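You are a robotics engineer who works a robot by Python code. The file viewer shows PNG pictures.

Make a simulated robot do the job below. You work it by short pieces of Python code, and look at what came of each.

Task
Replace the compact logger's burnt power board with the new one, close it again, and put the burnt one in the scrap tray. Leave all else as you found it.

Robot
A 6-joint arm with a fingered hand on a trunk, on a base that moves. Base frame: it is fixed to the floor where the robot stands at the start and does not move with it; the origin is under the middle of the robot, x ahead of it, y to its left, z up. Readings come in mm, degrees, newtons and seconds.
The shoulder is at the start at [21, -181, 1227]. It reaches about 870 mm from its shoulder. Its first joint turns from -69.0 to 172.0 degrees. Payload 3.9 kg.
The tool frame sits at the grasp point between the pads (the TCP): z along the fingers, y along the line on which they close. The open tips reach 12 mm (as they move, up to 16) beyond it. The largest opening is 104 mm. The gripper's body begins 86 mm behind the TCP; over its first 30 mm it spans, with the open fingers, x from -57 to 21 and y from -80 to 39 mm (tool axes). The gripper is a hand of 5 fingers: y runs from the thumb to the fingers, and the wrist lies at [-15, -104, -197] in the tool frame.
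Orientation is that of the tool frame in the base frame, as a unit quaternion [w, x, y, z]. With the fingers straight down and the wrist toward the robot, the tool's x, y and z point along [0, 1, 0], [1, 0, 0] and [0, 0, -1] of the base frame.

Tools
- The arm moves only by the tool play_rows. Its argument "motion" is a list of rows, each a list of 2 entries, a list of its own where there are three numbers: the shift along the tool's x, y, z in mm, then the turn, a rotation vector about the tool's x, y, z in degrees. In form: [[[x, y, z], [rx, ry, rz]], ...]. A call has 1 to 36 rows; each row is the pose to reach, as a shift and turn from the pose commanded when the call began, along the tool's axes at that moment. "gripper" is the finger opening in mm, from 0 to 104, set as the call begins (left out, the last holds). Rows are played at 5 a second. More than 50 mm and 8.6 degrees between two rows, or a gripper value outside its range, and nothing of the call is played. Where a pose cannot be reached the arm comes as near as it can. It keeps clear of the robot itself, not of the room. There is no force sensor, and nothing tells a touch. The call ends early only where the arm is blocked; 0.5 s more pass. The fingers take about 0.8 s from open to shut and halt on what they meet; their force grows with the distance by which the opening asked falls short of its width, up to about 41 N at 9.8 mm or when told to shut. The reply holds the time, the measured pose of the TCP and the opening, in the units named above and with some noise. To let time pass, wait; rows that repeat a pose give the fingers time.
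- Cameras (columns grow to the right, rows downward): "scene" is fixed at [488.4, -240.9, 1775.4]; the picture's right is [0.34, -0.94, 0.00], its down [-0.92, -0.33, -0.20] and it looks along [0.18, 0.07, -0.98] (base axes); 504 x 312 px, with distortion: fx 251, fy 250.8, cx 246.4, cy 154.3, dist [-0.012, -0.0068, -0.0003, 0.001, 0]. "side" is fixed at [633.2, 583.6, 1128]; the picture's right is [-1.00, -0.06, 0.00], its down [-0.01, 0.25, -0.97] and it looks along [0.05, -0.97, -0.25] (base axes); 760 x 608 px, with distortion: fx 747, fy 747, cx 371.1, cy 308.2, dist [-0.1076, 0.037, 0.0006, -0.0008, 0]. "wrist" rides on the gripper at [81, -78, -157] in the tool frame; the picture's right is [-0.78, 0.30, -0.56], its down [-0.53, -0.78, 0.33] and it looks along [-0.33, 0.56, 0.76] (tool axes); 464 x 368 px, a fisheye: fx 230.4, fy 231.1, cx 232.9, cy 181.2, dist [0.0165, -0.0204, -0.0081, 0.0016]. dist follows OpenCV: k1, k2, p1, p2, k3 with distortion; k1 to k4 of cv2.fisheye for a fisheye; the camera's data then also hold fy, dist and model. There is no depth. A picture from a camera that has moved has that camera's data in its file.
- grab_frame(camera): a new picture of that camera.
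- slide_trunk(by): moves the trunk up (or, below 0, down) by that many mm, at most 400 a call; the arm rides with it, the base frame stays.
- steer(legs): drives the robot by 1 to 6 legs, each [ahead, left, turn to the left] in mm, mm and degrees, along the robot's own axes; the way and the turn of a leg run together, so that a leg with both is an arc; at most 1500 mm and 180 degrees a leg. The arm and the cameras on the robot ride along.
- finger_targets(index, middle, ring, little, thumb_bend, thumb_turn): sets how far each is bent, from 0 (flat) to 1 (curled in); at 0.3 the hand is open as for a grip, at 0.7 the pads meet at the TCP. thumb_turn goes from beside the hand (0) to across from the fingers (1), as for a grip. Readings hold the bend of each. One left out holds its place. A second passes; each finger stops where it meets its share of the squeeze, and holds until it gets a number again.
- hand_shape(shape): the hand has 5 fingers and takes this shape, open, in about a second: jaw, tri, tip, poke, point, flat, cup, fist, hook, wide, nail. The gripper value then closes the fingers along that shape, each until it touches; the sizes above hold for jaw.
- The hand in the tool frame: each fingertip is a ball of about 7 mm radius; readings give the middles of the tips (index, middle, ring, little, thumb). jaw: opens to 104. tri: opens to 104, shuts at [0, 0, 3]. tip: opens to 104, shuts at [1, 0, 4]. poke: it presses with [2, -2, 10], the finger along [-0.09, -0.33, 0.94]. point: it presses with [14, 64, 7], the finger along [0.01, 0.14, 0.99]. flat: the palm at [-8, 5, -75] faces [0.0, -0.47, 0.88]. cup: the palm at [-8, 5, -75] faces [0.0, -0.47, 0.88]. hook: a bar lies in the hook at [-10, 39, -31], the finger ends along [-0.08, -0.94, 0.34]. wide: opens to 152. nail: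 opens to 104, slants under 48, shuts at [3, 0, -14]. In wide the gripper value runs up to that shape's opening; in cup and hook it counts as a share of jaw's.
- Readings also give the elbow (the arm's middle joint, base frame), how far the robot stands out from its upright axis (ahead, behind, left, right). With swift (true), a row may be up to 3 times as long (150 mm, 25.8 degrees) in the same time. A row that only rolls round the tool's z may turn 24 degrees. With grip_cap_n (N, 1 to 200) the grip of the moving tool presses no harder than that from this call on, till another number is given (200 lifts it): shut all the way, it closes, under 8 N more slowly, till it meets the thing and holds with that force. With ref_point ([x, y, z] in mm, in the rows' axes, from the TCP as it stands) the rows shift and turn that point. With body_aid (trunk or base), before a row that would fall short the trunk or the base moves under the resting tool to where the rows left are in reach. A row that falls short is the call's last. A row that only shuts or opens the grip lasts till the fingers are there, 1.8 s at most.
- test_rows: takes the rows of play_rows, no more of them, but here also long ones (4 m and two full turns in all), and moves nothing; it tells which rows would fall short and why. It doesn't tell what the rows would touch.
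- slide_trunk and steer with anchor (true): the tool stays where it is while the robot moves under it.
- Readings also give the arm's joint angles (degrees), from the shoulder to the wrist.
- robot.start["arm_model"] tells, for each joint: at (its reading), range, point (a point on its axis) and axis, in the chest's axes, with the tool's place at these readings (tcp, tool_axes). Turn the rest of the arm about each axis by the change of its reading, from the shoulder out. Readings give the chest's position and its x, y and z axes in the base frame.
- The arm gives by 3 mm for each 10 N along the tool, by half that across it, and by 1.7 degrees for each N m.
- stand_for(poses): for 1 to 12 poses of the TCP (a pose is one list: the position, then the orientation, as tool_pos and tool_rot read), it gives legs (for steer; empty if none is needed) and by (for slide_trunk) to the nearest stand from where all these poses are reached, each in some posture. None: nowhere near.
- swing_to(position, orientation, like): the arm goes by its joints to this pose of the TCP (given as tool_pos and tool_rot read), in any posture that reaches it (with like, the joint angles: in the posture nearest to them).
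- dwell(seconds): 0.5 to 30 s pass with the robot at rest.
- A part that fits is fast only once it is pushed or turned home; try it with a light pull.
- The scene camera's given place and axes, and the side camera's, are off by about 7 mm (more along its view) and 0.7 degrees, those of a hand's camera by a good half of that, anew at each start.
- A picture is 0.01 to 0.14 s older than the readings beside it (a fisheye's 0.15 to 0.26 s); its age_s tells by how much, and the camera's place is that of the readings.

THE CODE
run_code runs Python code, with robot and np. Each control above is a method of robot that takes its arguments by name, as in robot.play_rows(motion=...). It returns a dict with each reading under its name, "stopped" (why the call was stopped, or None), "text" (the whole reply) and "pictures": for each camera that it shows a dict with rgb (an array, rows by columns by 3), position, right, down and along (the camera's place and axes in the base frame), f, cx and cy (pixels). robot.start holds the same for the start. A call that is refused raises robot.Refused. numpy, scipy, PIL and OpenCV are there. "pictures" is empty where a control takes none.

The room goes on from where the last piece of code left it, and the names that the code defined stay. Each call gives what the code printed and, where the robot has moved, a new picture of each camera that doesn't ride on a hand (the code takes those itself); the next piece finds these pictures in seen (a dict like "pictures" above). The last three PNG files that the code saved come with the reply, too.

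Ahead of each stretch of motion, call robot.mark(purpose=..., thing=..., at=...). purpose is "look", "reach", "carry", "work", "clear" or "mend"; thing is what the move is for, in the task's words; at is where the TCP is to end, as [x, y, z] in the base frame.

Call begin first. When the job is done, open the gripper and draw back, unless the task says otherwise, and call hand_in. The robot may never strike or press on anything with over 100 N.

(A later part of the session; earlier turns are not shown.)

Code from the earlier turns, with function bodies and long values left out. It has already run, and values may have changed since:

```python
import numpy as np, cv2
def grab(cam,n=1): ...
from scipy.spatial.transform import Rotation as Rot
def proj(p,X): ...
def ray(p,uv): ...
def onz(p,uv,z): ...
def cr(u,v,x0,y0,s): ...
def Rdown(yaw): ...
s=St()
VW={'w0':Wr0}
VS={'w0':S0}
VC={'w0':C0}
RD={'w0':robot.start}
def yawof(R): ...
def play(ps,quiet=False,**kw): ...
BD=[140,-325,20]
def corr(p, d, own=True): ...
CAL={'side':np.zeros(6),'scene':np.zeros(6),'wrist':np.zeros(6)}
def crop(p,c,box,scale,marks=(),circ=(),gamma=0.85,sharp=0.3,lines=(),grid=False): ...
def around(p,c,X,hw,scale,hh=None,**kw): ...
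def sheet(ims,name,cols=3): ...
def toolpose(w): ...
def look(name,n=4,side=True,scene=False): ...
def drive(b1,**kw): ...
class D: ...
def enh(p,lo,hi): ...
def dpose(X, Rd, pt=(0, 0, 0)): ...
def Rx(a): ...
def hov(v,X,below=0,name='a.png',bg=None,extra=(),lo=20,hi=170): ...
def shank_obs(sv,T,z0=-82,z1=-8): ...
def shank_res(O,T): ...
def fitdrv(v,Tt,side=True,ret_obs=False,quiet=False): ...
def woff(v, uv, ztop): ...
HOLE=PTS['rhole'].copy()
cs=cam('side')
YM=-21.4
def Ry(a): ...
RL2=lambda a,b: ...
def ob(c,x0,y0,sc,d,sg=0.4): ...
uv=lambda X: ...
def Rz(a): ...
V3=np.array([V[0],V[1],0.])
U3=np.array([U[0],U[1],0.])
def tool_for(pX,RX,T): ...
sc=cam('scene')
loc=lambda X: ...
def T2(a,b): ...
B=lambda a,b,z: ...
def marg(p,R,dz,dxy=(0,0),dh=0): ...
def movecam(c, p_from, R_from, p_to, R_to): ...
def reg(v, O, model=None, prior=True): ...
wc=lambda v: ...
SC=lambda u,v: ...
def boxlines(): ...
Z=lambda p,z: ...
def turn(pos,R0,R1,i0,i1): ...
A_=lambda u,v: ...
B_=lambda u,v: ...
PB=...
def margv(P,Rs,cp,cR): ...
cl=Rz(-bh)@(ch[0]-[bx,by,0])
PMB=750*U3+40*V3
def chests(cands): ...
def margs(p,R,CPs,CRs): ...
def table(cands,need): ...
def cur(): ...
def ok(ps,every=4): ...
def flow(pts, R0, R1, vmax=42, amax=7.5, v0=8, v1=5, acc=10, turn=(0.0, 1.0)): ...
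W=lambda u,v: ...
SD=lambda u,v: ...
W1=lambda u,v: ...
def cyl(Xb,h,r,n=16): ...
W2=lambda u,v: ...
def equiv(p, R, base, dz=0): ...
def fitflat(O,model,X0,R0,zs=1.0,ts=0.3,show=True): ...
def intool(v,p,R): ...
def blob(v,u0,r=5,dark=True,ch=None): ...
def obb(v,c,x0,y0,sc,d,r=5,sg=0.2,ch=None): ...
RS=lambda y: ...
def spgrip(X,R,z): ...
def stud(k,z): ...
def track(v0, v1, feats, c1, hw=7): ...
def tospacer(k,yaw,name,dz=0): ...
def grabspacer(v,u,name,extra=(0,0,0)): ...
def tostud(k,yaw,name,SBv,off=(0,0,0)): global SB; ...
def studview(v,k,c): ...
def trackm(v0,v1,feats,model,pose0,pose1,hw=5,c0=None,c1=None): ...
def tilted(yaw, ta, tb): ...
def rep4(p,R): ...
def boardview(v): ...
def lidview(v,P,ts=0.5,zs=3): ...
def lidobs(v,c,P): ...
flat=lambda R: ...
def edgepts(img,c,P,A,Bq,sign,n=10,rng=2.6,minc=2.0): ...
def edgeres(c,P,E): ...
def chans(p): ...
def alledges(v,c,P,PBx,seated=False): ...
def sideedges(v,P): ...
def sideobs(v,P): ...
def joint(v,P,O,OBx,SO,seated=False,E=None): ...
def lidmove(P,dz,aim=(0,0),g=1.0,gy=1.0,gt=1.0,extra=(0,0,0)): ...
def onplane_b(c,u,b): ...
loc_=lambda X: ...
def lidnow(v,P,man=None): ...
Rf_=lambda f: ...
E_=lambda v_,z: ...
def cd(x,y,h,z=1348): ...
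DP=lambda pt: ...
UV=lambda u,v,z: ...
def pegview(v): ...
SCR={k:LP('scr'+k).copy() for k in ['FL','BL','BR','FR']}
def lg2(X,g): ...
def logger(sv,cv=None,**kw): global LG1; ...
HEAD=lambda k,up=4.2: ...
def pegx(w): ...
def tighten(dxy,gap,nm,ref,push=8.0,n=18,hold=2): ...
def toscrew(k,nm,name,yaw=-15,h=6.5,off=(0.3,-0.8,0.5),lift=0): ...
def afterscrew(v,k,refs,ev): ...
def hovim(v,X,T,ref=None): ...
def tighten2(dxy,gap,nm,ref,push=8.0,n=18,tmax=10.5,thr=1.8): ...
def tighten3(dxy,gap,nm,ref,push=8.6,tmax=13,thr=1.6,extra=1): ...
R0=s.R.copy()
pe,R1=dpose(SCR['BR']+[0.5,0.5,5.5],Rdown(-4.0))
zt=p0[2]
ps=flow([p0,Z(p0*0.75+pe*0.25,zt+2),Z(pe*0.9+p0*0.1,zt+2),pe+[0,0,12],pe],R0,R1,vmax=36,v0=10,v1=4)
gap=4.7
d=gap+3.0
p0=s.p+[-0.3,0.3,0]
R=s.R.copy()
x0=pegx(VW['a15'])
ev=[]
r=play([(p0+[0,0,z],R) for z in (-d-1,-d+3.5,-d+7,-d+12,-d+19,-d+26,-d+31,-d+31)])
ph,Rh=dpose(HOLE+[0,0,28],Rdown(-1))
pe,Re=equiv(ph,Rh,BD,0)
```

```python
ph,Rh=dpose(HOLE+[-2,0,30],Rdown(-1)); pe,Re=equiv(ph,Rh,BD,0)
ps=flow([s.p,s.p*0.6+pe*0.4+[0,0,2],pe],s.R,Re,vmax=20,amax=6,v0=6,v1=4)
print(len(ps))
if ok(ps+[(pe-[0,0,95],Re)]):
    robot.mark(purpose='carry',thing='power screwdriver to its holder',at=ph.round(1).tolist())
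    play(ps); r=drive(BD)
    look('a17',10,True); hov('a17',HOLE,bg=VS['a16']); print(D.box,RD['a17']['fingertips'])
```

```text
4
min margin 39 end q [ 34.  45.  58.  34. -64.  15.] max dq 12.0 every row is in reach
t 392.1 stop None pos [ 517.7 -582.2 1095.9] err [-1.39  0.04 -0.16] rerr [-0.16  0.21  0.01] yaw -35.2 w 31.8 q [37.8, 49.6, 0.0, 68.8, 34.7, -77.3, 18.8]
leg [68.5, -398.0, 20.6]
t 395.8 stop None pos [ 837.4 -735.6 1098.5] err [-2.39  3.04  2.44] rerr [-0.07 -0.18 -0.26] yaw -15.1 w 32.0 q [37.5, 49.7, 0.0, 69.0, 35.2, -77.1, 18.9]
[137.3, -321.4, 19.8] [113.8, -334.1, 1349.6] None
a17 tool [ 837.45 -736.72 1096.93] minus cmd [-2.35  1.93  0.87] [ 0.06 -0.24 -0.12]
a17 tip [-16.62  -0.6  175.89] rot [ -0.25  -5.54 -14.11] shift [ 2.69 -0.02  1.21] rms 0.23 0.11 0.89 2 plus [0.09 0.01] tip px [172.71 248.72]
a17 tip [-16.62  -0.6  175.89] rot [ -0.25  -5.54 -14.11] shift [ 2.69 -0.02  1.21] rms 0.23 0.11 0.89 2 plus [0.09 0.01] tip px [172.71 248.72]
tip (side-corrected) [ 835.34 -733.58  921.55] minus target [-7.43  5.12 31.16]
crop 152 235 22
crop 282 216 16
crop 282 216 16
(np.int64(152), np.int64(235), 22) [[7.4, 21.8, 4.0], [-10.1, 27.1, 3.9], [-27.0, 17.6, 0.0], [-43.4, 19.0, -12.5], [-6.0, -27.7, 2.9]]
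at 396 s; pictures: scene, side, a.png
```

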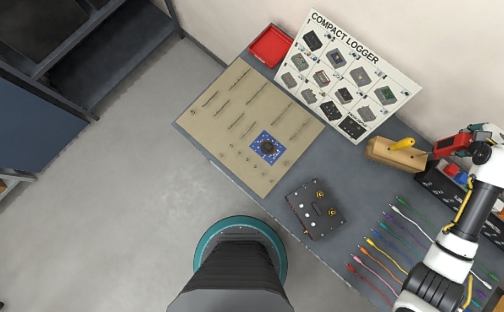

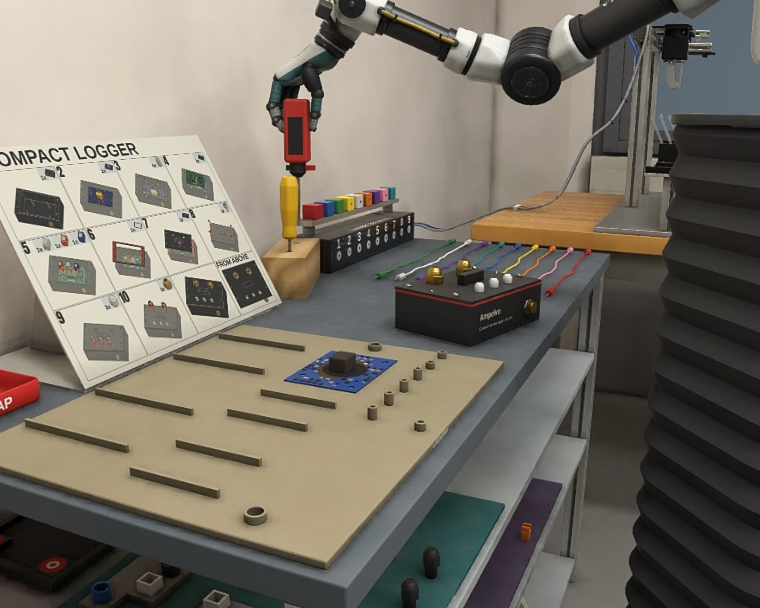

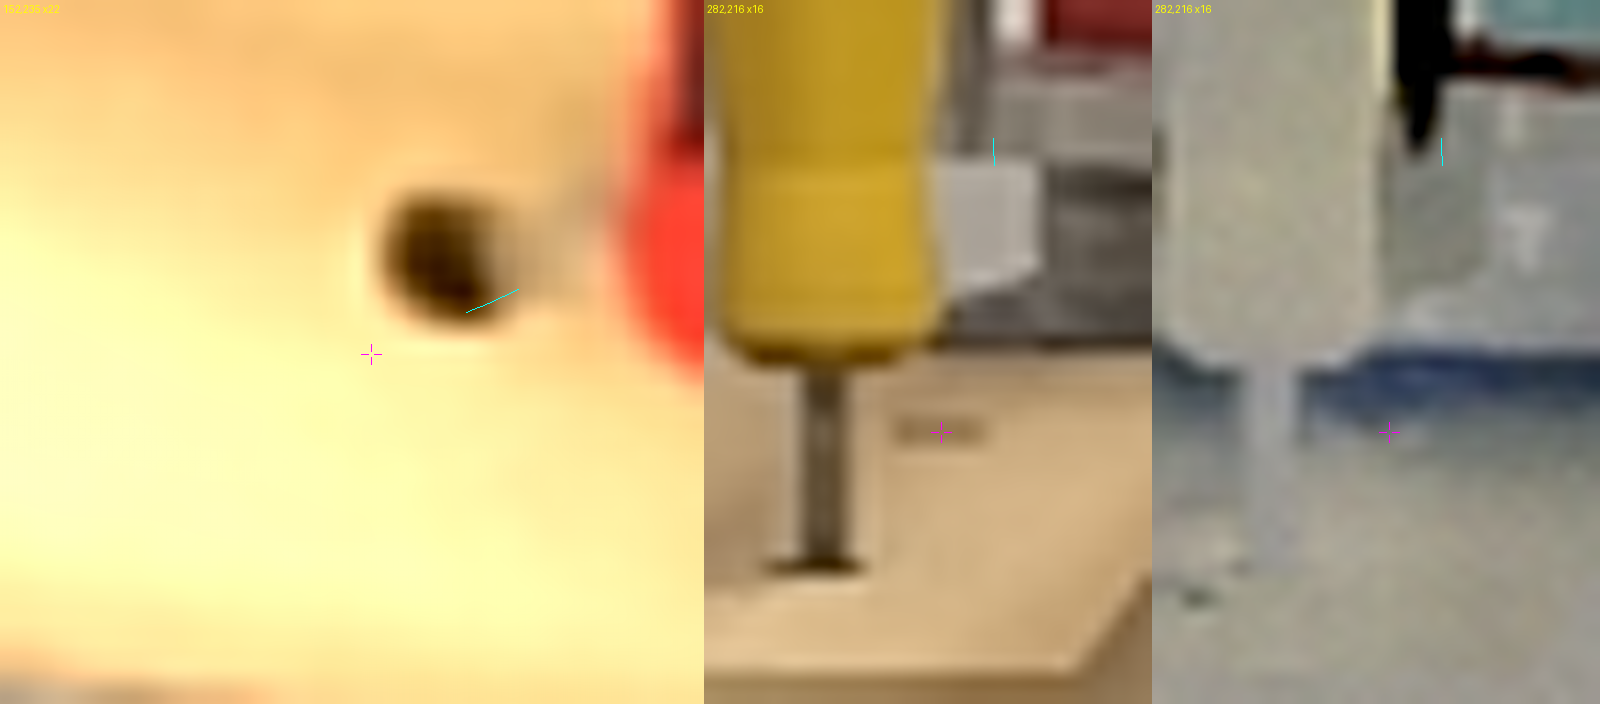

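```python
print(woff('a17',cr(455,260,*D.box),890.4))
pe=s.p+[3.2,-3.2,-24.0]
robot.mark(purpose='carry',thing='power screwdriver to its holder',at=pe.round(1).tolist())
ps=flow([s.p,Z(pe,s.p[2]-6),pe],s.R,s.R,vmax=12,v0=5,v1=3); print(len(ps))
play(ps+[ps[-1]]*2); look('a18',10,True); hov('a18',HOLE,bg=VS['a16'],lo=20,hi=230); print(D.box,RD['a18']['fingertips'])
```

```text
[ 8.25 -5.17]
3
t 397.0 stop None pos [ 839.5 -740.  1074.3] err [-3.49  1.84  2.24] rerr [-0.07 -0.18 -0.26] yaw -15.1 w 32.0 q [36.6, 48.8, 0.0, 66.2, 34.8, -73.6, 17.7]
a18 tool [ 840.04 -739.18 1074.81] minus cmd [-2.96  2.66  2.76] [-0.03 -0.2  -0.11]
a18 tip [-16.64  -3.67 176.05] rot [  0.61  -5.43 -13.09] shift [2.05 0.43 0.4 ] rms 0.34 0.25 1.05 12 plus [ 0.12 -0.62] tip px [171.91 250.56]
a18 tip [-16.65  -3.67 176.04] rot [  0.61  -5.44 -13.09] shift [2.05 0.43 0.4 ] rms 0.34 0.25 1.05 12 plus [ 0.12 -0.62] tip px [171.91 250.56]
tip (side-corrected) [ 834.19 -735.1   898.56] minus target [-8.58  3.6   8.17]
crop 155 235 22
crop 282 216 16
crop 282 216 16
(np.int64(155), np.int64(235), 22) [[7.4, 21.8, 4.0], [-10.1, 27.1, 3.9], [-27.0, 17.6, 0.0], [-43.4, 19.0, -12.5], [-6.0, -27.7, 2.9]]
at 397 s; pictures: scene, side, a.png
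```

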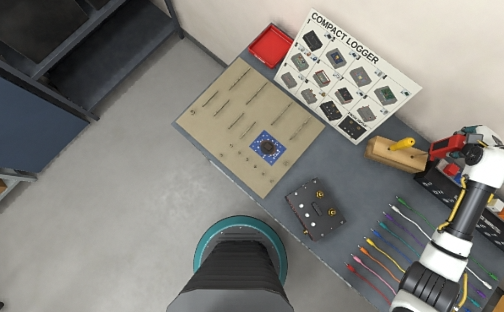

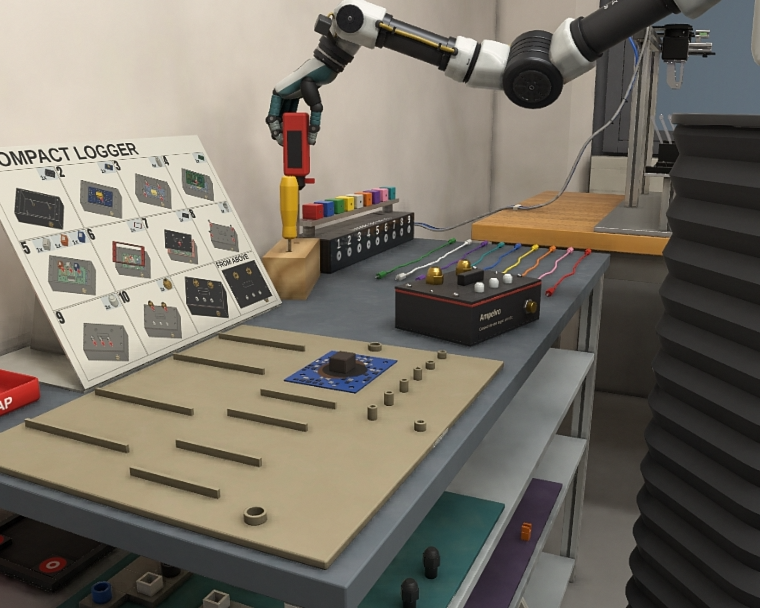

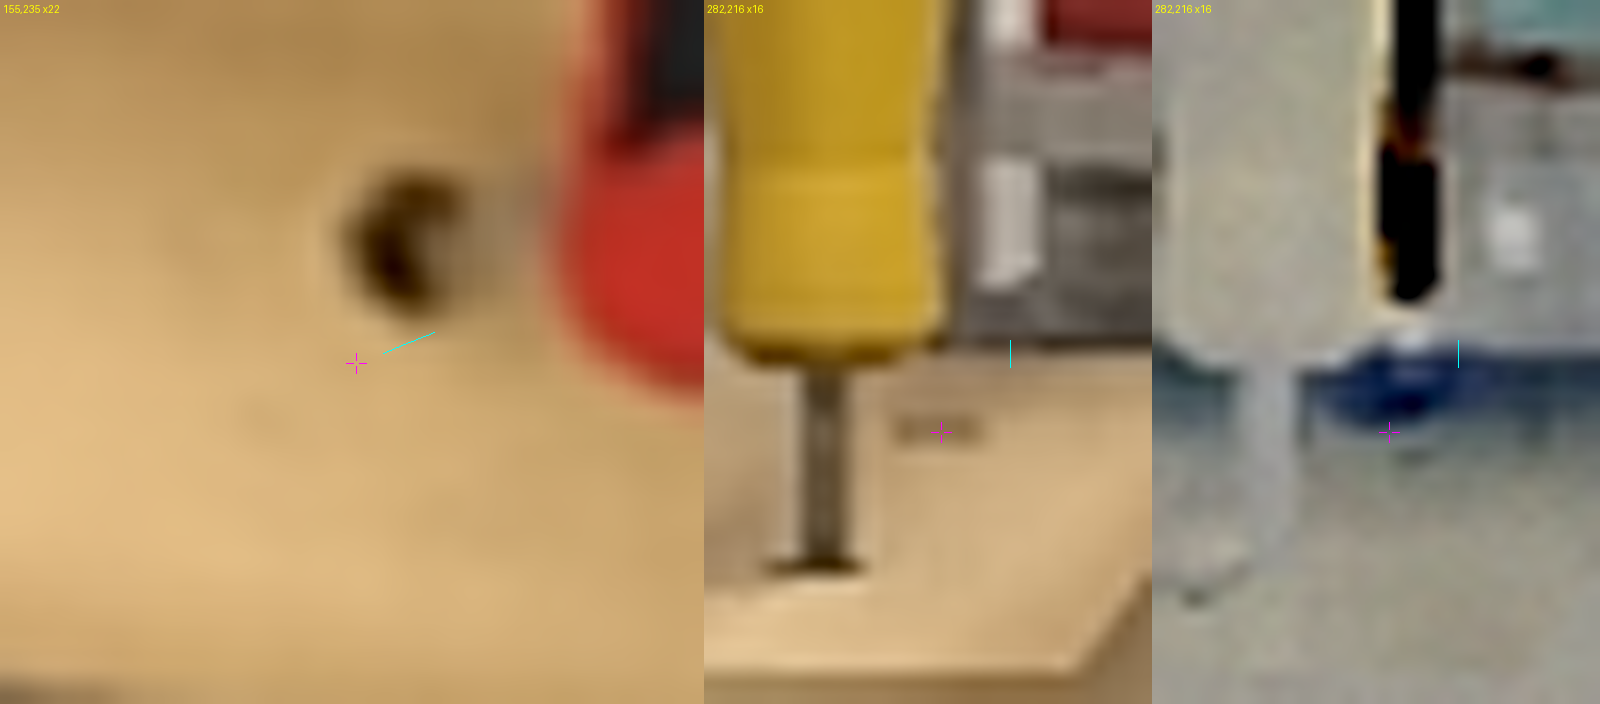

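```python
_so=shank_obs
shank_obs=lambda *a,**k: np.zeros((0,3))
_sr=shank_res
shank_res=lambda O,T: np.zeros(0)
Ta,sh=fitdrv('a16',(np.array([-17.7,2.13,174.8]),Rot.from_rotvec(np.radians([-1.08,-6.05,-13.67])).as_matrix()))
for v in ['a17','a18']:
    T,sh=fitdrv(v,Ta,quiet=True); T,sh=fitdrv(v,T); p,R=toolpose(v); print('  tip',p+R@T[0]+sh-HOLE,'axis',R@T[1][:,2],'yaw',yawof(R@T[1]))
D.T=T
shank_obs=_so; shank_res=_sr
for p_,R_,r in s.log:
    if 88<r['clock']<101 or 308<r['clock']<321: print(r['clock'],p_.round(1),r['tool_pos'],r['width'],round(yawof(R_),1))
print([ (v,RD[v]['clock']) for v in RD if v[0] in 'dwz'])
```

```text
a16 tip [-17.65   1.71 175.04] rot [ -0.93  -5.99 -13.62] shift [ 0.96 -0.45  0.71] rms 0.09 0.09 0.00 0 plus [-0.03 -0.  ] tip px [174.08 247.61]
a17 tip [-16.77   0.51 175.77] rot [ -0.55  -5.63 -14.44] shift [ 2.65 -0.06  1.17] rms 0.23 0.09 0.00 0 plus [0.07 0.12] tip px [173.11 248.1 ]
  tip [-6.43  4.64 31.19] axis [-0.    0.01 -1.  ] yaw -0.5326535782341123
a18 tip [-16.66   0.57 175.86] rot [ -0.57  -5.59 -14.48] shift [2.08 0.31 0.35] rms 0.22 0.11 0.00 0 plus [0.04 0.11] tip px [173.04 248.04]
  tip [-4.46  2.36  8.18] axis [-0.    0.01 -1.  ] yaw -0.4845102897139136
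90.9 [ 842.4 -739.3 1056.1] [844.8, -740.0, 1055.6] 31.4 -0.3
92.2 [ 842.4 -739.3 1007.1] [843.2, -742.3, 1006.3] 31.4 -0.3
94.3 [ 842.4 -740.8 1087.1] [842.6, -743.0, 1085.3] 65.5 -0.3
315.2 [ 839.3 -737.8 1006. ] [840.9, -740.8, 1006.5] 71.5 -0.9
316.8 [ 839.3 -740.2 1004.4] [839.4, -743.3, 1005.0] 28.9 -0.9
319.1 [ 839.3 -740.2 1094.4] [839.9, -743.8, 1094.4] 31.5 -0.9
[('w0', 0.0), ('w1', 2.0), ('w2', 6.3), ('w3', 9.4), ('w4', 10.8), ('w5', 11.3), ('w6', 12.6), ('w7', 15.0), ('w8', 18.3), ('d1', 89.4), ('d2', 92.2), ('d3', 94.3), ('z1', 309.3), ('z2', 315.2), ('z3', 319.1), ('z4', 322.4), ('z5', 326.3), ('z6', 327.8)]
at 397 s; pictures: none, as the robot has not moved
```

```python
D.sh=sh
print(woff('a18',cr(418,246,155,235,22),890.4), woff('a18',cr(424,261,155,235,22),890.4))
p,R=toolpose('a18'); cw=corr(VW['a18'],CAL['wrist']); t=p+R@D.T[0]
ims=[]
for v in ['a18','a17']:
    p,R=toolpose(v); cw=corr(VW[v],CAL['wrist']); t=p+R@D.T[0]
    ims.append(around(enh(VW[v],20,220),cw,t,14,24,lines=[[t,t+[0,0,30]],[t,t+[5,0,0]],[t,t+[0,2.5,0]]],gamma=1,sharp=.5))
sheet(ims,'a.png',2)
```

```text
[ 4.96 -1.92] [ 4.   -2.51]
crop 159 234 24
crop 159 234 24
at 397 s; pictures: a.png
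```

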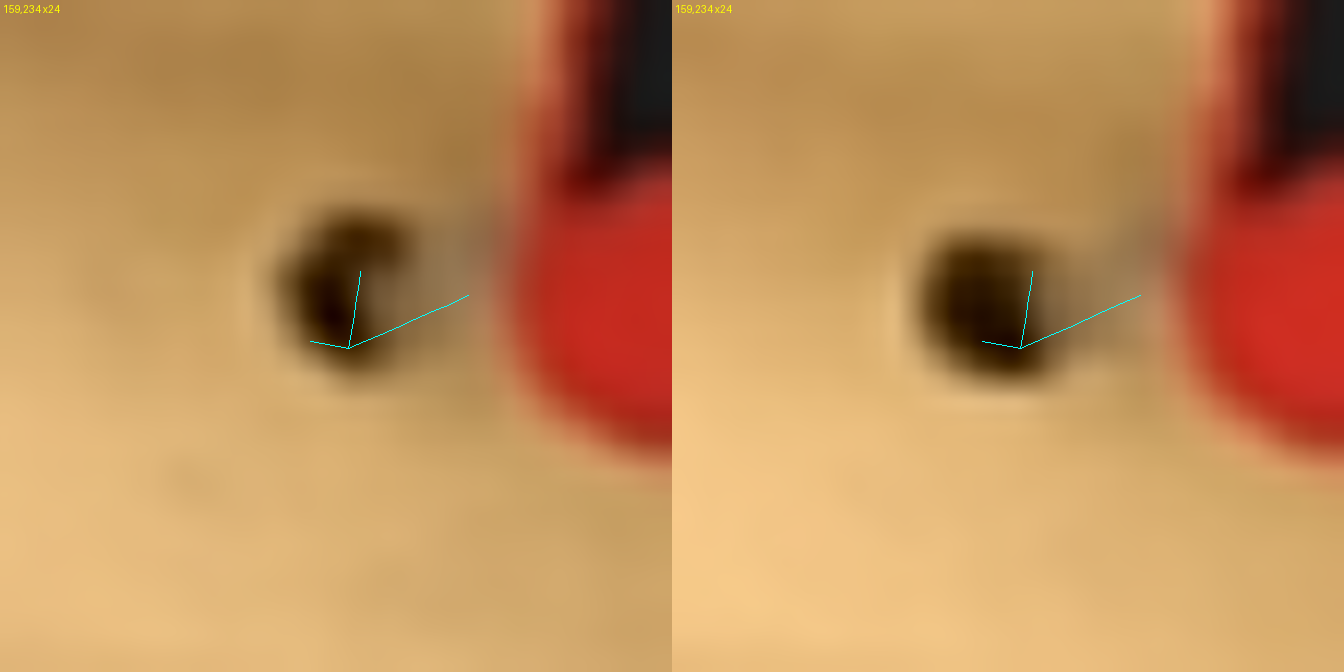

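```python
p0=s.p+[2.8,-2.0,0]; R=s.R.copy(); e0=np.array(s.last['tool_pos'])-s.p
robot.mark(purpose='carry',thing='power screwdriver into its holder',at=(p0+e0+[0,0,-72]).round(1).tolist())
print(ok([(p0+[0,0,z],R) for z in (-2,-15,-40,-72)]))
r=play([(p0+[0,0,z],R) for z in (-1.5,-4.5,-9,-14,-19)])
e=np.array(r['tool_pos'])-s.p; look('a19',4,True); print(e-e0)
T,sh=fitdrv('a19',D.T,side=False)
if (e-e0)[2]<2.0 and T[0][2]>D.T[0][2]-2.5:
    r=play([(p0+[0,0,z],R) for z in (-26,-38,-51,-62,-68.5,-72.0)]); look('a20',8,True)
    T,sh=fitdrv('a20',D.T,side=False)
    sheet([around(VS[v],cs,HOLE+[0,0,75],6,40,hh=65,gamma=0.8) for v in ['z1','a20']],'a.png',2)
```

```text
min margin 38 end q [ 37.  44.  53.  33. -62.  12.] max dq 5.0 every row is in reach
True
t 398.3 stop None pos [ 843.  -740.1 1054.8] err [-2.79  3.74  1.74] rerr [-0.07 -0.18 -0.26] yaw -15.1 w 31.8 q [36.3, 47.7, 0.0, 63.6, 34.3, -71.0, 16.7]
a19 tool [ 841.26 -740.97 1054.11] minus cmd [-4.53  2.87  1.05] [-0.02 -0.2  -0.05]
[ 0.7  1.9 -0.5]
a19 tip [-15.38  -0.48 176.18] rot [ -0.3   -5.14 -13.97] shift [0. 0. 0.] rms 0.21 0.00 0.00 0 plus [0.   0.05] tip px [171.97 248.29]
t 400.0 stop None pos [ 843.5 -741.8 1000.9] err [-2.29  2.04  0.84] rerr [-0.07 -0.18 -0.26] yaw -15.1 w 30.8 q [34.5, 44.9, 0.0, 58.0, 33.2, -63.8, 14.8]
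a20 tool [ 843.08 -740.23 1001.3 ] minus cmd [-2.71  3.61  1.25] [ 0.07 -0.23 -0.15]
a20 tip [-16.33  -0.52 176.42] rot [ -0.25  -5.48 -13.28] shift [ 0. -0. -0.] rms 0.15 0.00 0.00 0 plus [-0.02  0.02] tip px [172.46 248.61]
crop 289 136 40
crop 289 136 40
at 400 s; pictures: scene, side
```

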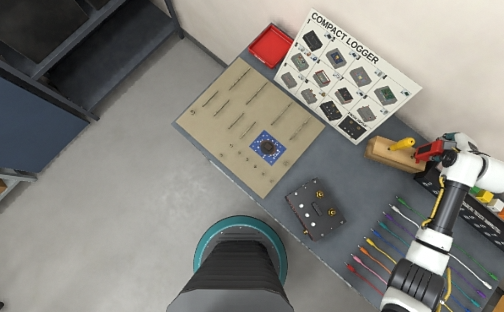

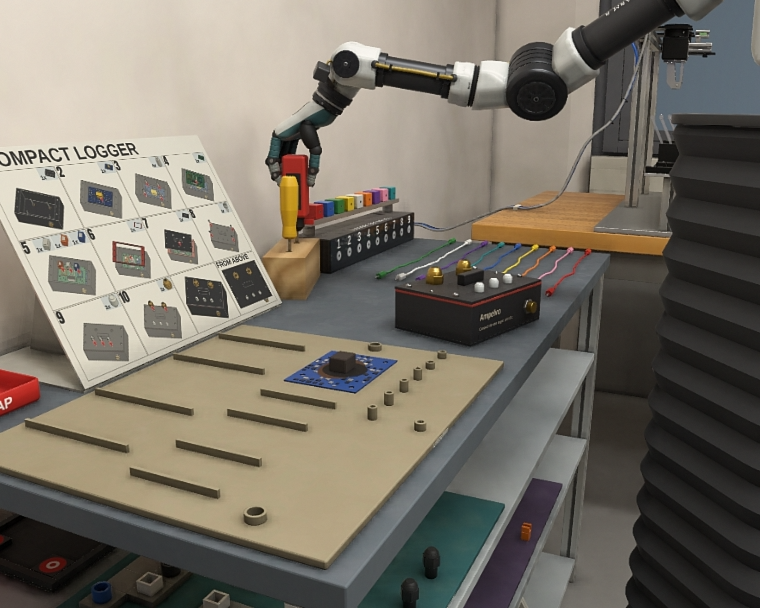

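```python
sheet([around(VS[v],cs,HOLE+[0,0,75],36,6,hh=62,gamma=0.8) for v in ['z1','a20']],'a.png',2)
VC['a20']=grab('scene',8)
crop(VC['a20'],None,(215,5,335,110),9,gamma=0.9).save('c.png')
print([k for k in VC], [k for k in VS][:10])
```

```text
crop 259 139 6
crop 259 139 6
['w0', 'w2', 'h6', 'd3', 'm1', 'm10', 'n1', 'n3', 'g1', 'g5', 'g7', 'p6', 'q1', 's1', 't1', 'u1', 'v1', 'v5', 'x1', 'x4', 'x8', 'y5', 'y12', 'z1', 'a7', 'a20'] ['w0', 'w1', 'w2', 'w3', 'w4', 'w5', 'w6', 'w7', 'w8', 'h1']
at 400 s; pictures: a.png, c.png
```

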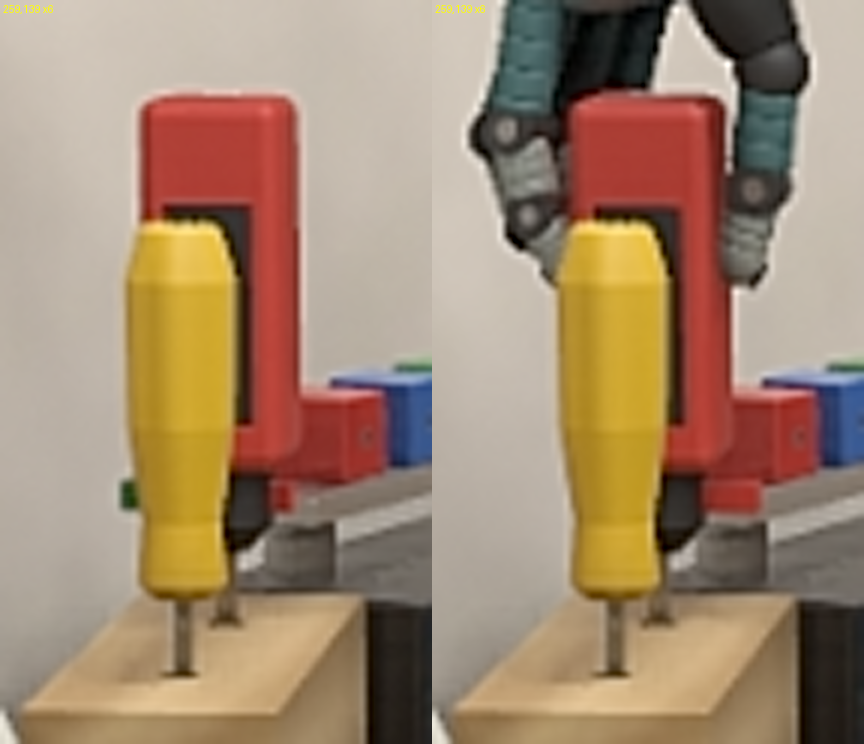

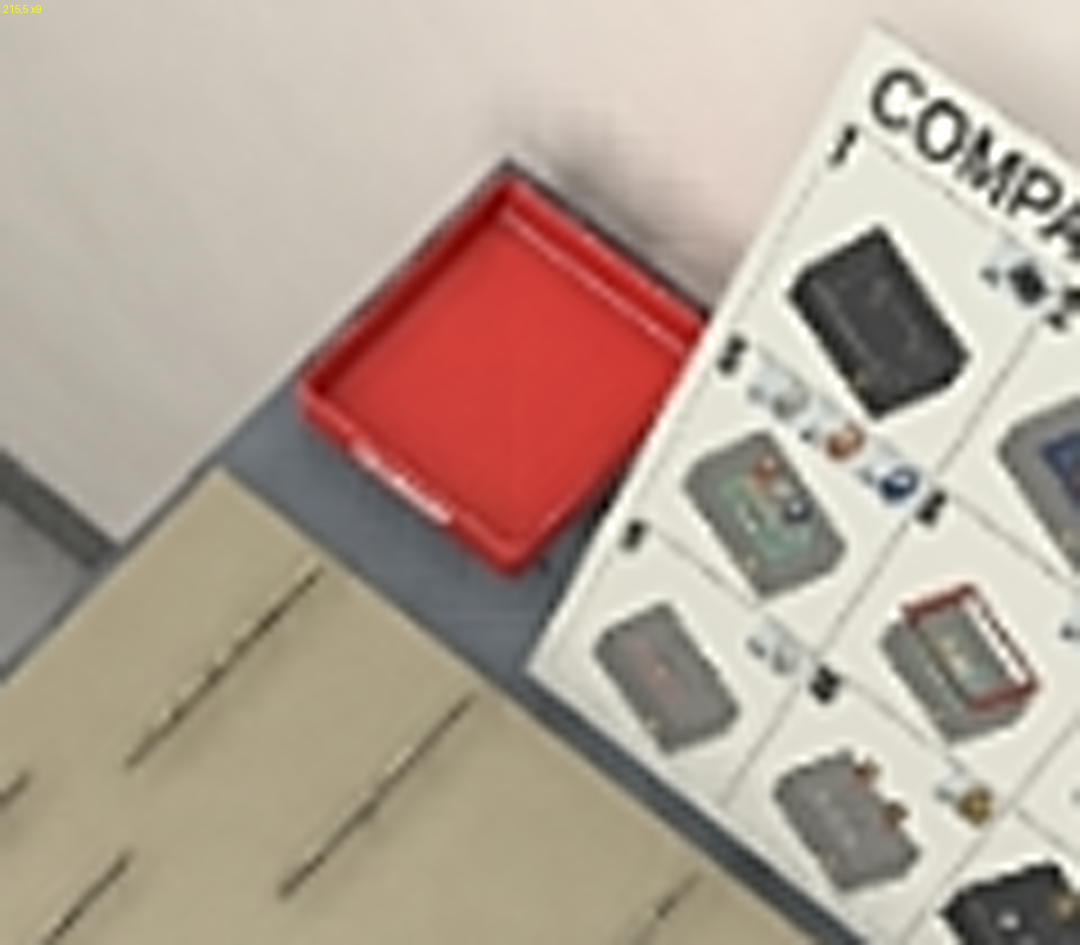

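```python
print(U3,V3,cl, PMB, YM)
for nm,px,z in [('A',(508,175),850),('B',(297,388),850),('C',(510,577),850),('floorA',(503,222),825),('floorB',(325,398),825),('board bottom left',(526,668),822.5),('table corner',(508,155),822.5),('mat',(219,465),827.5)]:
    X=onz(sc,cr(*px,215,5,9),z)[0]; print(nm,X.round(1),np.round(uv(X),1))
crop(VS['a20'],None,(0,120,210,450),4,gamma=0.9).save('a.png')
print(PB)
```

```text
[ 0.93 -0.37  0.  ] [0.37 0.93 0.  ] [ -25.61   -4.72 1248.9 ] [ 711.55 -240.34  829.5 ] -21.4
A [1216.4  -80.4  850. ] [1159.8  375.4  850. ]
B [1078.1  -25.8  850. ] [1011.1  375.   850. ]
C [1021.2 -148.2  850. ] [1003.6  240.2  850. ]
floorA [1211.   -82.1  825. ] [1155.4  371.8  825. ]
floorB [1093.6  -34.1  825. ] [1028.6  373.   825. ]
board bottom left [ 996.4 -167.1  822.5] [987.5 213.4 822.5]
table corner [1248.6  -72.   822.5] [1186.6  395.1  822.5]
mat [1042.5   -0.1  827.5] [968.5 385.7 827.5]
{'BL': [57.915, 44.846999999999994, 0], 'FL': [57.915, -44.846999999999994, 0], 'FR': [-57.915, -44.846999999999994, 0], 'BR': [-57.915, 44.846999999999994, 0], 'hBL': [34.056, 33.66, 0], 'hBR': [-34.056, 33.66, 0], 'hFL': [45.936, -33.956999999999994, 0], 'hFR': [-45.936, -33.956999999999994, 0], 'tBL': [13.365, 10.395, 17.5], 'tFL': [13.365, -10.395, 17.5], 'tFR': [-13.365, -10.395, 17.5], 'tBR': [-13.365, 10.395, 17.5]}
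at 400 s; pictures: a.png
```

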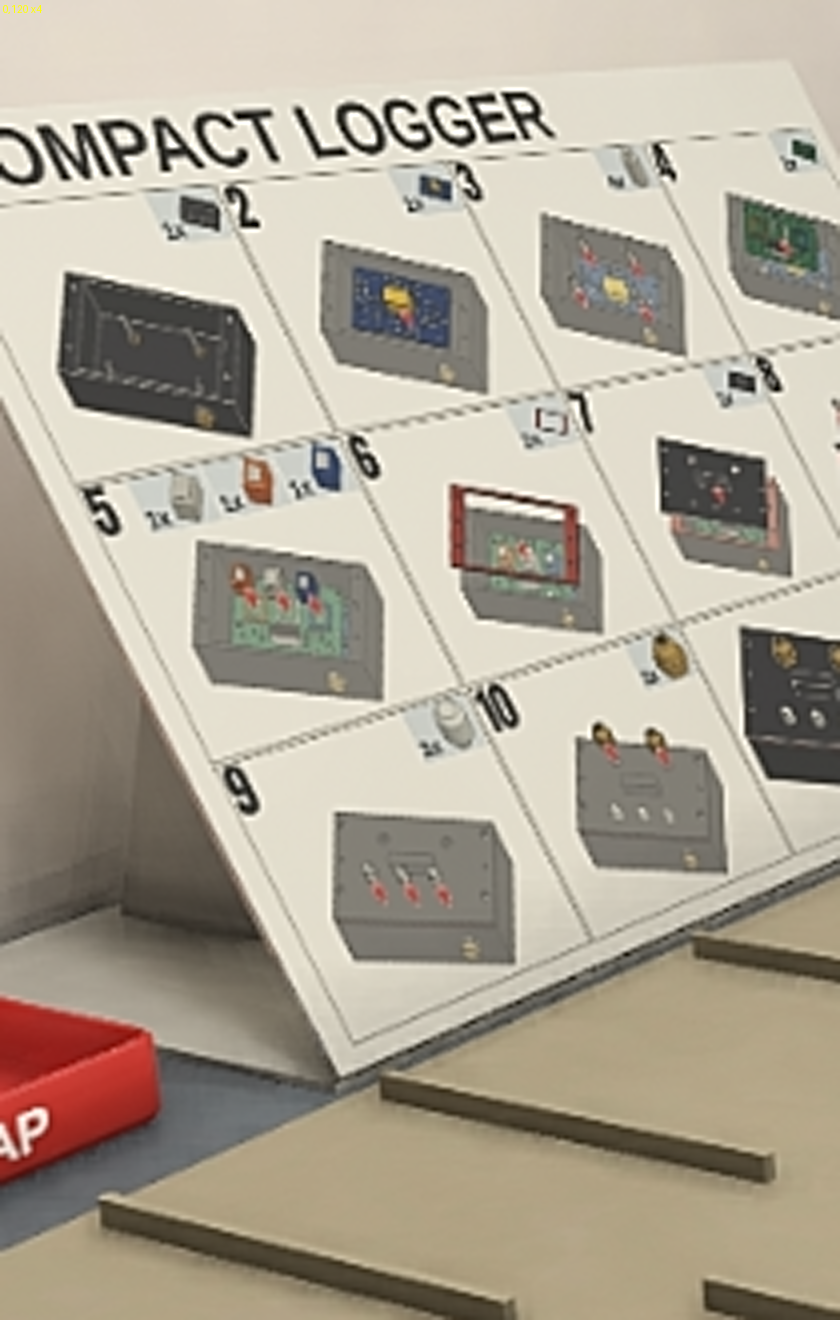

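```python
def tri2(obs):
    A=np.zeros((3,3)); b=np.zeros(3)
    for c,u in obs:
        d=ray(c,u)[0]; d/=np.linalg.norm(d); M=np.eye(3)-np.outer(d,d); A+=M; b+=M@c['position']
    X=np.linalg.solve(A,b); return X,[np.round(proj(c,X)[0]-u,2) for c,u in obs]
X,e=tri2([(sc,np.array(cr(510,570,215,5,9))),(cs,np.array(cr(150,1032,0,120,4)))]); print('C rim',X,uv(X),e)
X=onz(cs,cr(157,1112,0,120,4),822.5)[0]; print('C foot',X,uv(X))
X=onz(cs,cr(340,1085,0,120,4),822.5)[0]; print('board foot',X,uv(X))
RB=Rdown(YM)@Rx(-2)
TR=UV(1083,308,0)
need={'B':(Z(PMB,843),RB),'Bup':(Z(PMB,930),RB),'T':(Z(TR,838),RB),'Tup':(Z(TR,900),RB),'T+20':(Z(TR,838),Rz(15)@RB)}
for h in (0,15,30):
    for dz in (0,-80,-160):
        table([(250,v,h,dz) for v in (200,260,320,380,440,500)],need)
```

```text
C rim [1032.19 -145.24  844.61] [1012.6  247.   844.6] [array([ 0.06, -1.05]), array([3.59, 1.53])]
C foot [1037.8  -146.53  822.5 ] [1018.3  247.9  822.5]
board foot [ 995.56 -170.4   822.5 ] [987.9 210.1 822.5]
          250,200,0,0    250,260,0,0    250,320,0,0    250,380,0,0    250,440,0,0    250,500,0,0
     B             23             23              6             -9             -9             -9
   Bup             13             -8             -9             -9             -9             -9
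     T             -9             -9             -9             -9             -9             -9
   Tup             -9             -9             -9             -9             -9             -9
  T+20             -9             -9             -9             -9             -9             -9
        250,200,0,-80  250,260,0,-80  250,320,0,-80  250,380,0,-80  250,440,0,-80  250,500,0,-80
     B             14              0             -9             -9             -9             -9
   Bup              6             -9             -9             -9             -9             -9
     T             -9             -9             -9             -9             -9             -9
   Tup             -9             -9             -9             -9             -7             -9
  T+20             -9             -9             -9             -9             -9             -9
       250,200,0,-160 250,260,0,-160 250,320,0,-160 250,380,0,-160 250,440,0,-160 250,500,0,-160
     B              7             -9             -9             -9             -9             -9
   Bup             -5             -9             -9             -9             -9             -9
     T             -9             -9             -9             -9             -4             -6
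   Tup             -9             -9             -9             -7             -2             -2
  T+20             -9             -9             -9             -9             -9             -9
         250,200,15,0   250,260,15,0   250,320,15,0   250,380,15,0   250,440,15,0   250,500,15,0
     B             -9             -9             -9             -9             -9             -9
   Bup             -9             -9             -9             -9             -9             -9
     T             -9             -9             -9             -2              3             -2
   Tup             -9             -7             13             22             26             24
  T+20             -9             -9             -9             -5             -5             -9
       250,200,15,-80 250,260,15,-80 250,320,15,-80 250,380,15,-80 250,440,15,-80 250,500,15,-80
     B             -9             -9             -9             -9             -9             -9
   Bup             -9             -9             -9             -9             -9             -9
     T             -9             -1             17             26             29             26
   Tup             -9             13             26             33             33             30
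  T+20             -9             -1             19             25             24             18
       250,200,15,-160 250,260,15,-160 250,320,15,-160 250,380,15,-160 250,440,15,-160 250,500,15,-160
     B             -9             -9             -9             -9             -9             -9
   Bup             -9             -9             -9             -9             -9             -9
     T             -6             15             27             34             34             30
   Tup             -7             17             29             34             33             29
  T+20             -5             18             29             31             29             24
         250,200,30,0   250,260,30,0   250,320,30,0   250,380,30,0   250,440,30,0   250,500,30,0
     B             -9             -9             -9             -9             -9             -9
   Bup             -9             -9             -9             -9             -9             -9
     T             -1             21             30             32             28             22
   Tup             21             34             37             33             27             20
  T+20              3             24             29             27             23             17
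       250,200,30,-80 250,260,30,-80 250,320,30,-80 250,380,30,-80 250,440,30,-80 250,500,30,-80
     B             -9             -9             -9             -9             -9             -9
   Bup             -9             -9             -9             -9             -9             -9
     T             24             36             37             33             26             17
   Tup             32             38             36             29             18             -9
  T+20             29             35             34             29             22             15
       250,200,30,-160 250,260,30,-160 250,320,30,-160 250,380,30,-160 250,440,30,-160 250,500,30,-160
     B             -9             -9             -9             -9             -9             -9
   Bup             -9             -9             -9             -9             -9             -9
     T             33             38             35             28             16             -9
   Tup             34             31             30             26             12             -9
  T+20             34             36             32             24             12             -9
at 400 s; pictures: none, as the robot has not moved
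```

```python
TR=UV(1088,312,0)
c=[(252,v,h,dz) for v in range(-100,521,40) for h in range(-40,61,10) for dz in (100,50,0,-60,-120)]
CPs,CRs=chests(c)
M={k:margs(p,R,CPs,CRs) for k,(p,R) in {'B':(Z(PMB,843),RB),'Bup':(Z(PMB,915),RB),'T':(Z(TR,838),RB),'Tup':(Z(TR,895),RB),'B90':(Z(PMB,843),Rz(-90)@RB),'B90up':(Z(PMB,915),Rz(-90)@RB)}.items()}
mb=np.minimum(M['B'],M['Bup']); mt=np.minimum(M['T'],M['Tup']); m9=np.minimum(M['B90'],M['B90up'])
for nm,m in [('both',np.minimum(mb,mt)),('both90',np.minimum(m9,mt))]:
    i=np.argsort(-m)[:5]; print(nm,[(c[j],round(m[j])) for j in i])
ca=np.array(c)
for dz in (100,50,0,-60):
    print('dz',dz,' rows: heading -40..60, cols v -100..500')
    for h in range(-40,61,10):
        sel=(ca[:,3]==dz)&(ca[:,2]==h)
        print('%4d '%h+' '.join('%2d'%max(a,0) for a in mb[sel])+'  | '+' '.join('%2d'%max(a,0) for a in mt[sel]))
```

```text
both [((252, 100, 20, -120), -48), ((252, 180, 10, -120), -49), ((252, 180, 10, -60), -53), ((252, 340, -10, -120), -54), ((252, 60, 30, -60), -55)]
both90 [((252, 460, 0, -60), -28), ((252, 380, 10, 0), -30), ((252, 340, 10, 0), -32), ((252, 380, 10, 50), -43), ((252, 460, 0, 0), -45)]
dz 100  rows: heading -40..60, cols v -100..500
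 -40  0  0  0  0  0  0  0  0  0  0  7 13 19 24 28 32  |  0  0  0  0  0  0  0  0  0  0  0  0  0  0  0  0
 -30  0  0  0  0  0  0  0  0  4 11 18 24 30 35 40 44  |  0  0  0  0  0  0  0  0  0  0  0  0  0  0  0  0
 -20  0  0  0  0  0  0  1  8 15 23 30 36 42 46 46 42  |  0  0  0  0  0  0  0  0  0  0  0  0  0  0  0  0
 -10  0  0  0  0  0  4 12 20 27 32 33 34 36 38 31 25  |  0  0  0  0  0  0  0  0  0  0  0  0  0  0  0  0
   0  0  0  0  2  9 16 24 28 27 27 28 17  0  0  0  0  |  0  0  0  0  0  0  0  0  0  0  0  0  0  0  0  0
  10  0  3  7 13 21 27 24 22 22  0  0  0  0  0  0  0  |  0  0  0  0  0  0  0  0  0  0  0  0  0  0  0  0
  20  9 13 19 26 24 21 19  4  0  0  0  0  0  0  0  0  |  0  0  0  0  0  0  0  0  0  0  0  0  0  0  0  0
  30 21 26 26 22 18 16  0  0  0  0  0  0  0  0  0  0  |  0  0  0  0  0  0  0  0  0  0  0  0  0  0  0  0
  40 27 25 20 16  0  0  0  0  0  0  0  0  0  0  0  0  |  0  0  0  0  0  0  0  0  0  0  0  0  6  3  0  0
  50 23 18  5  0  0  0  0  0  0  0  0  0  0  0  0  0  |  0  0  0  0  0  0  0  0  0 12 17 17 15 12  0  0
  60  4  0  0  0  0  0  0  0  0  0  0  0  0  0  0  0  |  0  0  0  0  0  0  0  1 16 17 11  0  0  0  0  0
dz 50  rows: heading -40..60, cols v -100..500
 -40  0  0  0  0  0  0  0  0  0  0  5 12 18 24 29 33  |  0  0  0  0  0  0  0  0  0  0  0  0  0  0  0  0
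 -30  0  0  0  0  0  0  0  0  2 10 17 25 31 36 41 43  |  0  0  0  0  0  0  0  0  0  0  0  0  0  0  0  0
 -20  0  0  0  0  0  0  0  6 14 23 31 34 36 39 43 44  |  0  0  0  0  0  0  0  0  0  0  0  0  0  0  0  0
 -10  0  0  0  0  0  2 10 19 27 26 26 27 28 17  0  0  |  0  0  0  0  0  0  0  0  0  0  0  0  0  0  0  0
   0  0  0  0  0  7 15 24 21 19 19  0  0  0  0  0  0  |  0  0  0  0  0  0  0  0  0  0  0  0  0  0  0  0
  10  0  0  5 12 21 20 17 15  0  0  0  0  0  0  0  0  |  0  0  0  0  0  0  0  0  0  0  0  0  0  0  0  0
  20  7 12 19 21 17 13  1  0  0  0  0  0  0  0  0  0  |  0  0  0  0  0  0  0  0  0  0  0  0  0  0  0  0
  30 20 23 19 14 10  0  0  0  0  0  0  0  0  0  0  0  |  0  0  0  0  0  0  0  0  0  0  0 12 17 19 16 11
  40 18 17 12  0  0  0  0  0  0  0  0  0  0  0  0  0  |  0  0  0  0  0  0  0  0  7 20 26 26 24 19 13  8
  50 15  0  0  0  0  0  0  0  0  0  0  0  0  0  0  0  |  0  0  0  0  0  0  0 18 25 23 14  0  0  0  0  0
  60  0  0  0  0  0  0  0  0  0  0  0  0  0  0  0  0  |  0  0  0  0  0  2 20 16  0  0  0  0  0  0  0  0
dz 0  rows: heading -40..60, cols v -100..500
 -40  0  0  0  0  0  0  0  0  0  0  4 11 18 24 29 34  |  0  0  0  0  0  0  0  0  0  0  0  0  0  0  0  0
 -30  0  0  0  0  0  0  0  0  0  9 17 25 28 30 34 37  |  0  0  0  0  0  0  0  0  0  0  0  0  0  0  0  0
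 -20  0  0  0  0  0  0  0  4 14 23 25 29 31 34 38 35  |  0  0  0  0  0  0  0  0  0  0  0  0  0  0  0  0
 -10  0  0  0  0  0  0  9 19 21 20 20 21  1  0  0  0  |  0  0  0  0  0  0  0  0  0  0  0  0  0  0  0  0
   0  0  0  0  0  5 14 18 15 13  7  0  0  0  0  0  0  |  0  0  0  0  0  0  0  0  0  0  0  0  0  0  0  0
  10  0  0  4 11 19 14 10  5  0  0  0  0  0  0  0  0  |  0  0  0  0  0  0  0  0  0  0  0  0  0  0  0  0
  20  6 11 18 16 11  6  0  0  0  0  0  0  0  0  0  0  |  0  0  0  0  0  0  0  0  0  0  0  5 14 17 18 15
  30 16 14 12  7  0  0  0  0  0  0  0  0  0  0  0  0  |  0  0  0  0  0  0  0  0  0 17 25 30 31 29 26 21
  40  8  8  0  0  0  0  0  0  0  0  0  0  0  0  0  0  |  0  0  0  0  0  0  0 17 28 32 29 23 12  0  0  0
  50  4  0  0  0  0  0  0  0  0  0  0  0  0  0  0  0  |  0  0  0  0  0  6 24 28 22  0  0  0  0  0  0  0
  60  0  0  0  0  0  0  0  0  0  0  0  0  0  0  0  0  |  0  0  0  0 11 22 12  0  0  0  0  0  0  0  0  0
dz -60  rows: heading -40..60, cols v -100..500
 -40  0  0  0  0  0  0  0  0  0  0  3 10 18 21 23 26  |  0  0  0  0  0  0  0  0  0  0  0  0  0  0  0  0
 -30  0  0  0  0  0  0  0  0  0  8 16 16 18 22 25 29  |  0  0  0  0  0  0  0  0  0  0  0  0  0  0  0  0
 -20  0  0  0  0  0  0  0  3 13 13 15 19 25 29 29 26  |  0  0  0  0  0  0  0  0  0  0  0  0  0  0  0  0
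 -10  0  0  0  0  0  0  8 11 11 15 15  1  0  0  0  0  |  0  0  0  0  0  0  0  0  0  0  0  0  0  0  0  0
   0  0  0  0  0  4 12  9  9  7  0  0  0  0  0  0  0  |  0  0  0  0  0  0  0  0  0  0  0  0  0  0  0  0
  10  0  0  2 10  8  6  4  0  0  0  0  0  0  0  0  0  |  0  0  0  0  0  0  0  0  0  0  0  0  0  6  9  6
  20  5 11  8  4  3  0  0  0  0  0  0  0  0  0  0  0  |  0  0  0  0  0  0  0  0  0  6 19 25 30 31 30 26
  30  6  3  0  0  0  0  0  0  0  0  0  0  0  0  0  0  |  0  0  0  0  0  0  0  9 23 31 36 35 31 26 19 11
  40  0  0  0  0  0  0  0  0  0  0  0  0  0  0  0  0  |  0  0  0  0  0  0 20 31 34 30 23  5  0  0  0  0
  50  0  0  0  0  0  0  0  0  0  0  0  0  0  0  0  0  |  0  0  0  0  7 25 28 22  1  0  0  0  0  0  0  0
  60  0  0  0  0  0  0  0  0  0  0  0  0  0  0  0  0  |  0  0  0 10 21 14  0  0  0  0  0  0  0  0  0  0
at 400 s; pictures: none, as the robot has not moved
```

```python
TR=UV(1080,312,0)
needT={'T':(Z(TR,838),RB),'Tup':(Z(TR,885),RB),'Tnear':(Z(TR-U3*120,900),RB)}
for h in (44,48,52,56): table([(253,v,h,100) for v in (240,270,300,330,360,390)],needT)
needB={'B':(Z(PMB,843),RB),'Bup':(Z(PMB,900),RB),'Bup2':(Z(PMB,950),RB)}
for h in (20,26,32): table([(250,v,h,100) for v in (-100,-70,-40,-10,20,50)],needB)
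for p_,R_,r in s.log:
    if RD['p1']['clock']-6<r['clock']<RD['p7']['clock']+3: print(r['clock'],p_.round(1),r['tool_pos'],r['width'],round(yawof(R_),1),r['robot x, y, heading'],r['shape'])
print([(v,RD[v]['clock']) for v in RD if v[0]=='p'])
```

```text
253,240,44,100 253,270,44,100 253,300,44,100 253,330,44,100 253,360,44,100 253,390,44,100
     T             -1             12             18             20             20             19
   Tup             28             30             30             28             26             23
 Tnear             39             30             17             -9             -9             -9
       253,240,48,100 253,270,48,100 253,300,48,100 253,330,48,100 253,360,48,100 253,390,48,100
     T             13             20             22             21             20             18
   Tup             29             29             28             25             22             19
 Tnear             26              5             -9             -9             -9             -9
       253,240,52,100 253,270,52,100 253,300,52,100 253,330,52,100 253,360,52,100 253,390,52,100
     T             20             22             22             21             19             16
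   Tup             28             26             24             21             17             14
 Tnear             -9             -9             -9             -9             -9             -9
       253,240,56,100 253,270,56,100 253,300,56,100 253,330,56,100 253,360,56,100 253,390,56,100
     T             21             22             21             19             16             14
   Tup             25             22             19             15             12             -5
 Tnear             -9             -9             -9             -9             -9             -9
       250,-100,20,100 250,-70,20,100 250,-40,20,100 250,-10,20,100  250,20,20,100  250,50,20,100
     B             12             14             18             22             26             31
   Bup             10             13             17             21             27             28
  Bup2              8             12             16             21             23             20
       250,-100,26,100 250,-70,26,100 250,-40,26,100 250,-10,26,100  250,20,26,100  250,50,26,100
     B             17             20             24             28             33             35
   Bup             16             20             24             29             27             24
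  Bup2             15             19             24             23             19             16
       250,-100,32,100 250,-70,32,100 250,-40,32,100 250,-10,32,100  250,20,32,100  250,50,32,100
     B             23             27             31             35             34             32
   Bup             23             27             30             26             23             21
  Bup2             23             25             22             19             15             12
151.9 [ 764.8 -111.4  885. ] [764.5, -109.4, 886.7] 93.8 -21.8 [376.7, 306.8, -16.4] tri
157.0 [ 551.3 -470.6  897. ] [550.2, -470.2, 900.6] 35.7 -37.9 [376.7, 306.8, -16.4] tri
158.5 [ 551.7 -469.7  843. ] [552.4, -468.4, 846.5] 35.7 -37.9 [376.7, 306.8, -16.4] tri
159.1 [ 549.9 -470.9  842.2] [553.1, -470.5, 845.3] 35.8 -37.9 [376.7, 306.8, -16.4] tri
160.8 [ 549.9 -470.9  842.2] [552.8, -470.5, 844.9] 22.0 -37.9 [376.7, 306.8, -16.4] tri
161.9 [ 549.9 -470.9  849.2] [551.7, -470.3, 851.1] 21.4 -37.9 [376.7, 306.8, -16.4] tri
164.5 [ 549.9 -470.9  884.2] [551.4, -472.6, 886.9] 20.9 -37.9 [376.7, 306.8, -16.4] tri
169.2 [ 711.6 -240.3  848.5] [712.6, -241.7, 850.6] 20.9 -21.4 [376.7, 306.8, -16.4] tri
170.7 [ 711.6 -240.3  838.9] [712.5, -240.8, 842.8] 19.1 -21.4 [376.7, 306.8, -16.4] tri
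172.7 [ 711.6 -240.3  868.9] [712.3, -240.0, 870.6] 35.9 -21.4 [376.7, 306.8, -16.4] tri
175.1 [ 672.8 -125.5  886.6] [672.4, -126.1, 887.0] 35.9 -43.4 [376.7, 306.8, -16.4] tri
[('p1', 157.0), ('p2', 158.5), ('p3', 160.8), ('p4', 161.9), ('p5', 164.5), ('p6', 169.2), ('p7', 172.7)]
at 400 s; pictures: none, as the robot has not moved
```

```python
def basexy(u,v,h): X=UV(u,v,0); return [X[0],X[1],h]
S1=basexy(250,-20,28); S2=basexy(253,285,47)
pe,Re=equiv(Z(PMB,950),RB,S1,0); print(pe,yawof(Re))
p0=s.p.copy(); R0=s.R.copy()
ps=[(p0,R0)]+[(p0+[0,0,z],R0) for z in (7,21,40,60)]
pa=ps[-1][0]
ps+=flow([pa,pa+[-4,0,26],np.array([730,-700,1095.]),np.array([640,-570,1020.]),pe],R0,Re,vmax=44,v0=20,v1=5,turn=(0.1,1))
print([p.round().tolist() for p,R in ps])
if ok(ps):
    robot.mark(purpose='clear',thing='power screwdriver',at=pe.round(1).tolist())
    play(ps,gripper=68); look('b1',4,True,True)
    sheet([around(VS[v],cs,HOLE+[0,0,75],36,5,hh=62,gamma=0.8) for v in ['w0','b1']],'a.png',2)
```

```text
[ 600.59 -518.76  950.  ] -29.599999999999998
[[846.0, -744.0, 1000.0], [846.0, -744.0, 1007.0], [846.0, -744.0, 1021.0], [846.0, -744.0, 1040.0], [846.0, -744.0, 1060.0], [828.0, -736.0, 1073.0], [799.0, -719.0, 1076.0], [765.0, -695.0, 1072.0], [733.0, -669.0, 1062.0], [703.0, -641.0, 1049.0], [676.0, -612.0, 1032.0], [652.0, -585.0, 1013.0], [634.0, -562.0, 995.0], [620.0, -544.0, 979.0], [610.0, -531.0, 965.0], [604.0, -523.0, 956.0], [601.0, -519.0, 950.0]]
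min margin 21 end q [ -7.   9. 120. -21. -88.  49.] max dq 16.0 every row is in reach
t 405.5 stop None pos [ 600.4 -515.   949.3] err [-0.19  3.76 -0.7 ] rerr [ 0.25 -0.41 -0.14] yaw -29.8 w 67.1 q [-6.6, 8.6, 0.0, 120.6, -21.4, -88.0, 48.2]
b1 tool [ 599.22 -515.82  948.92] minus cmd [-1.37  2.94 -1.08] [ 0.33 -0.33  0.02]
crop 259 139 5
crop 259 139 5
at 405 s; pictures: scene, side, a.png
```

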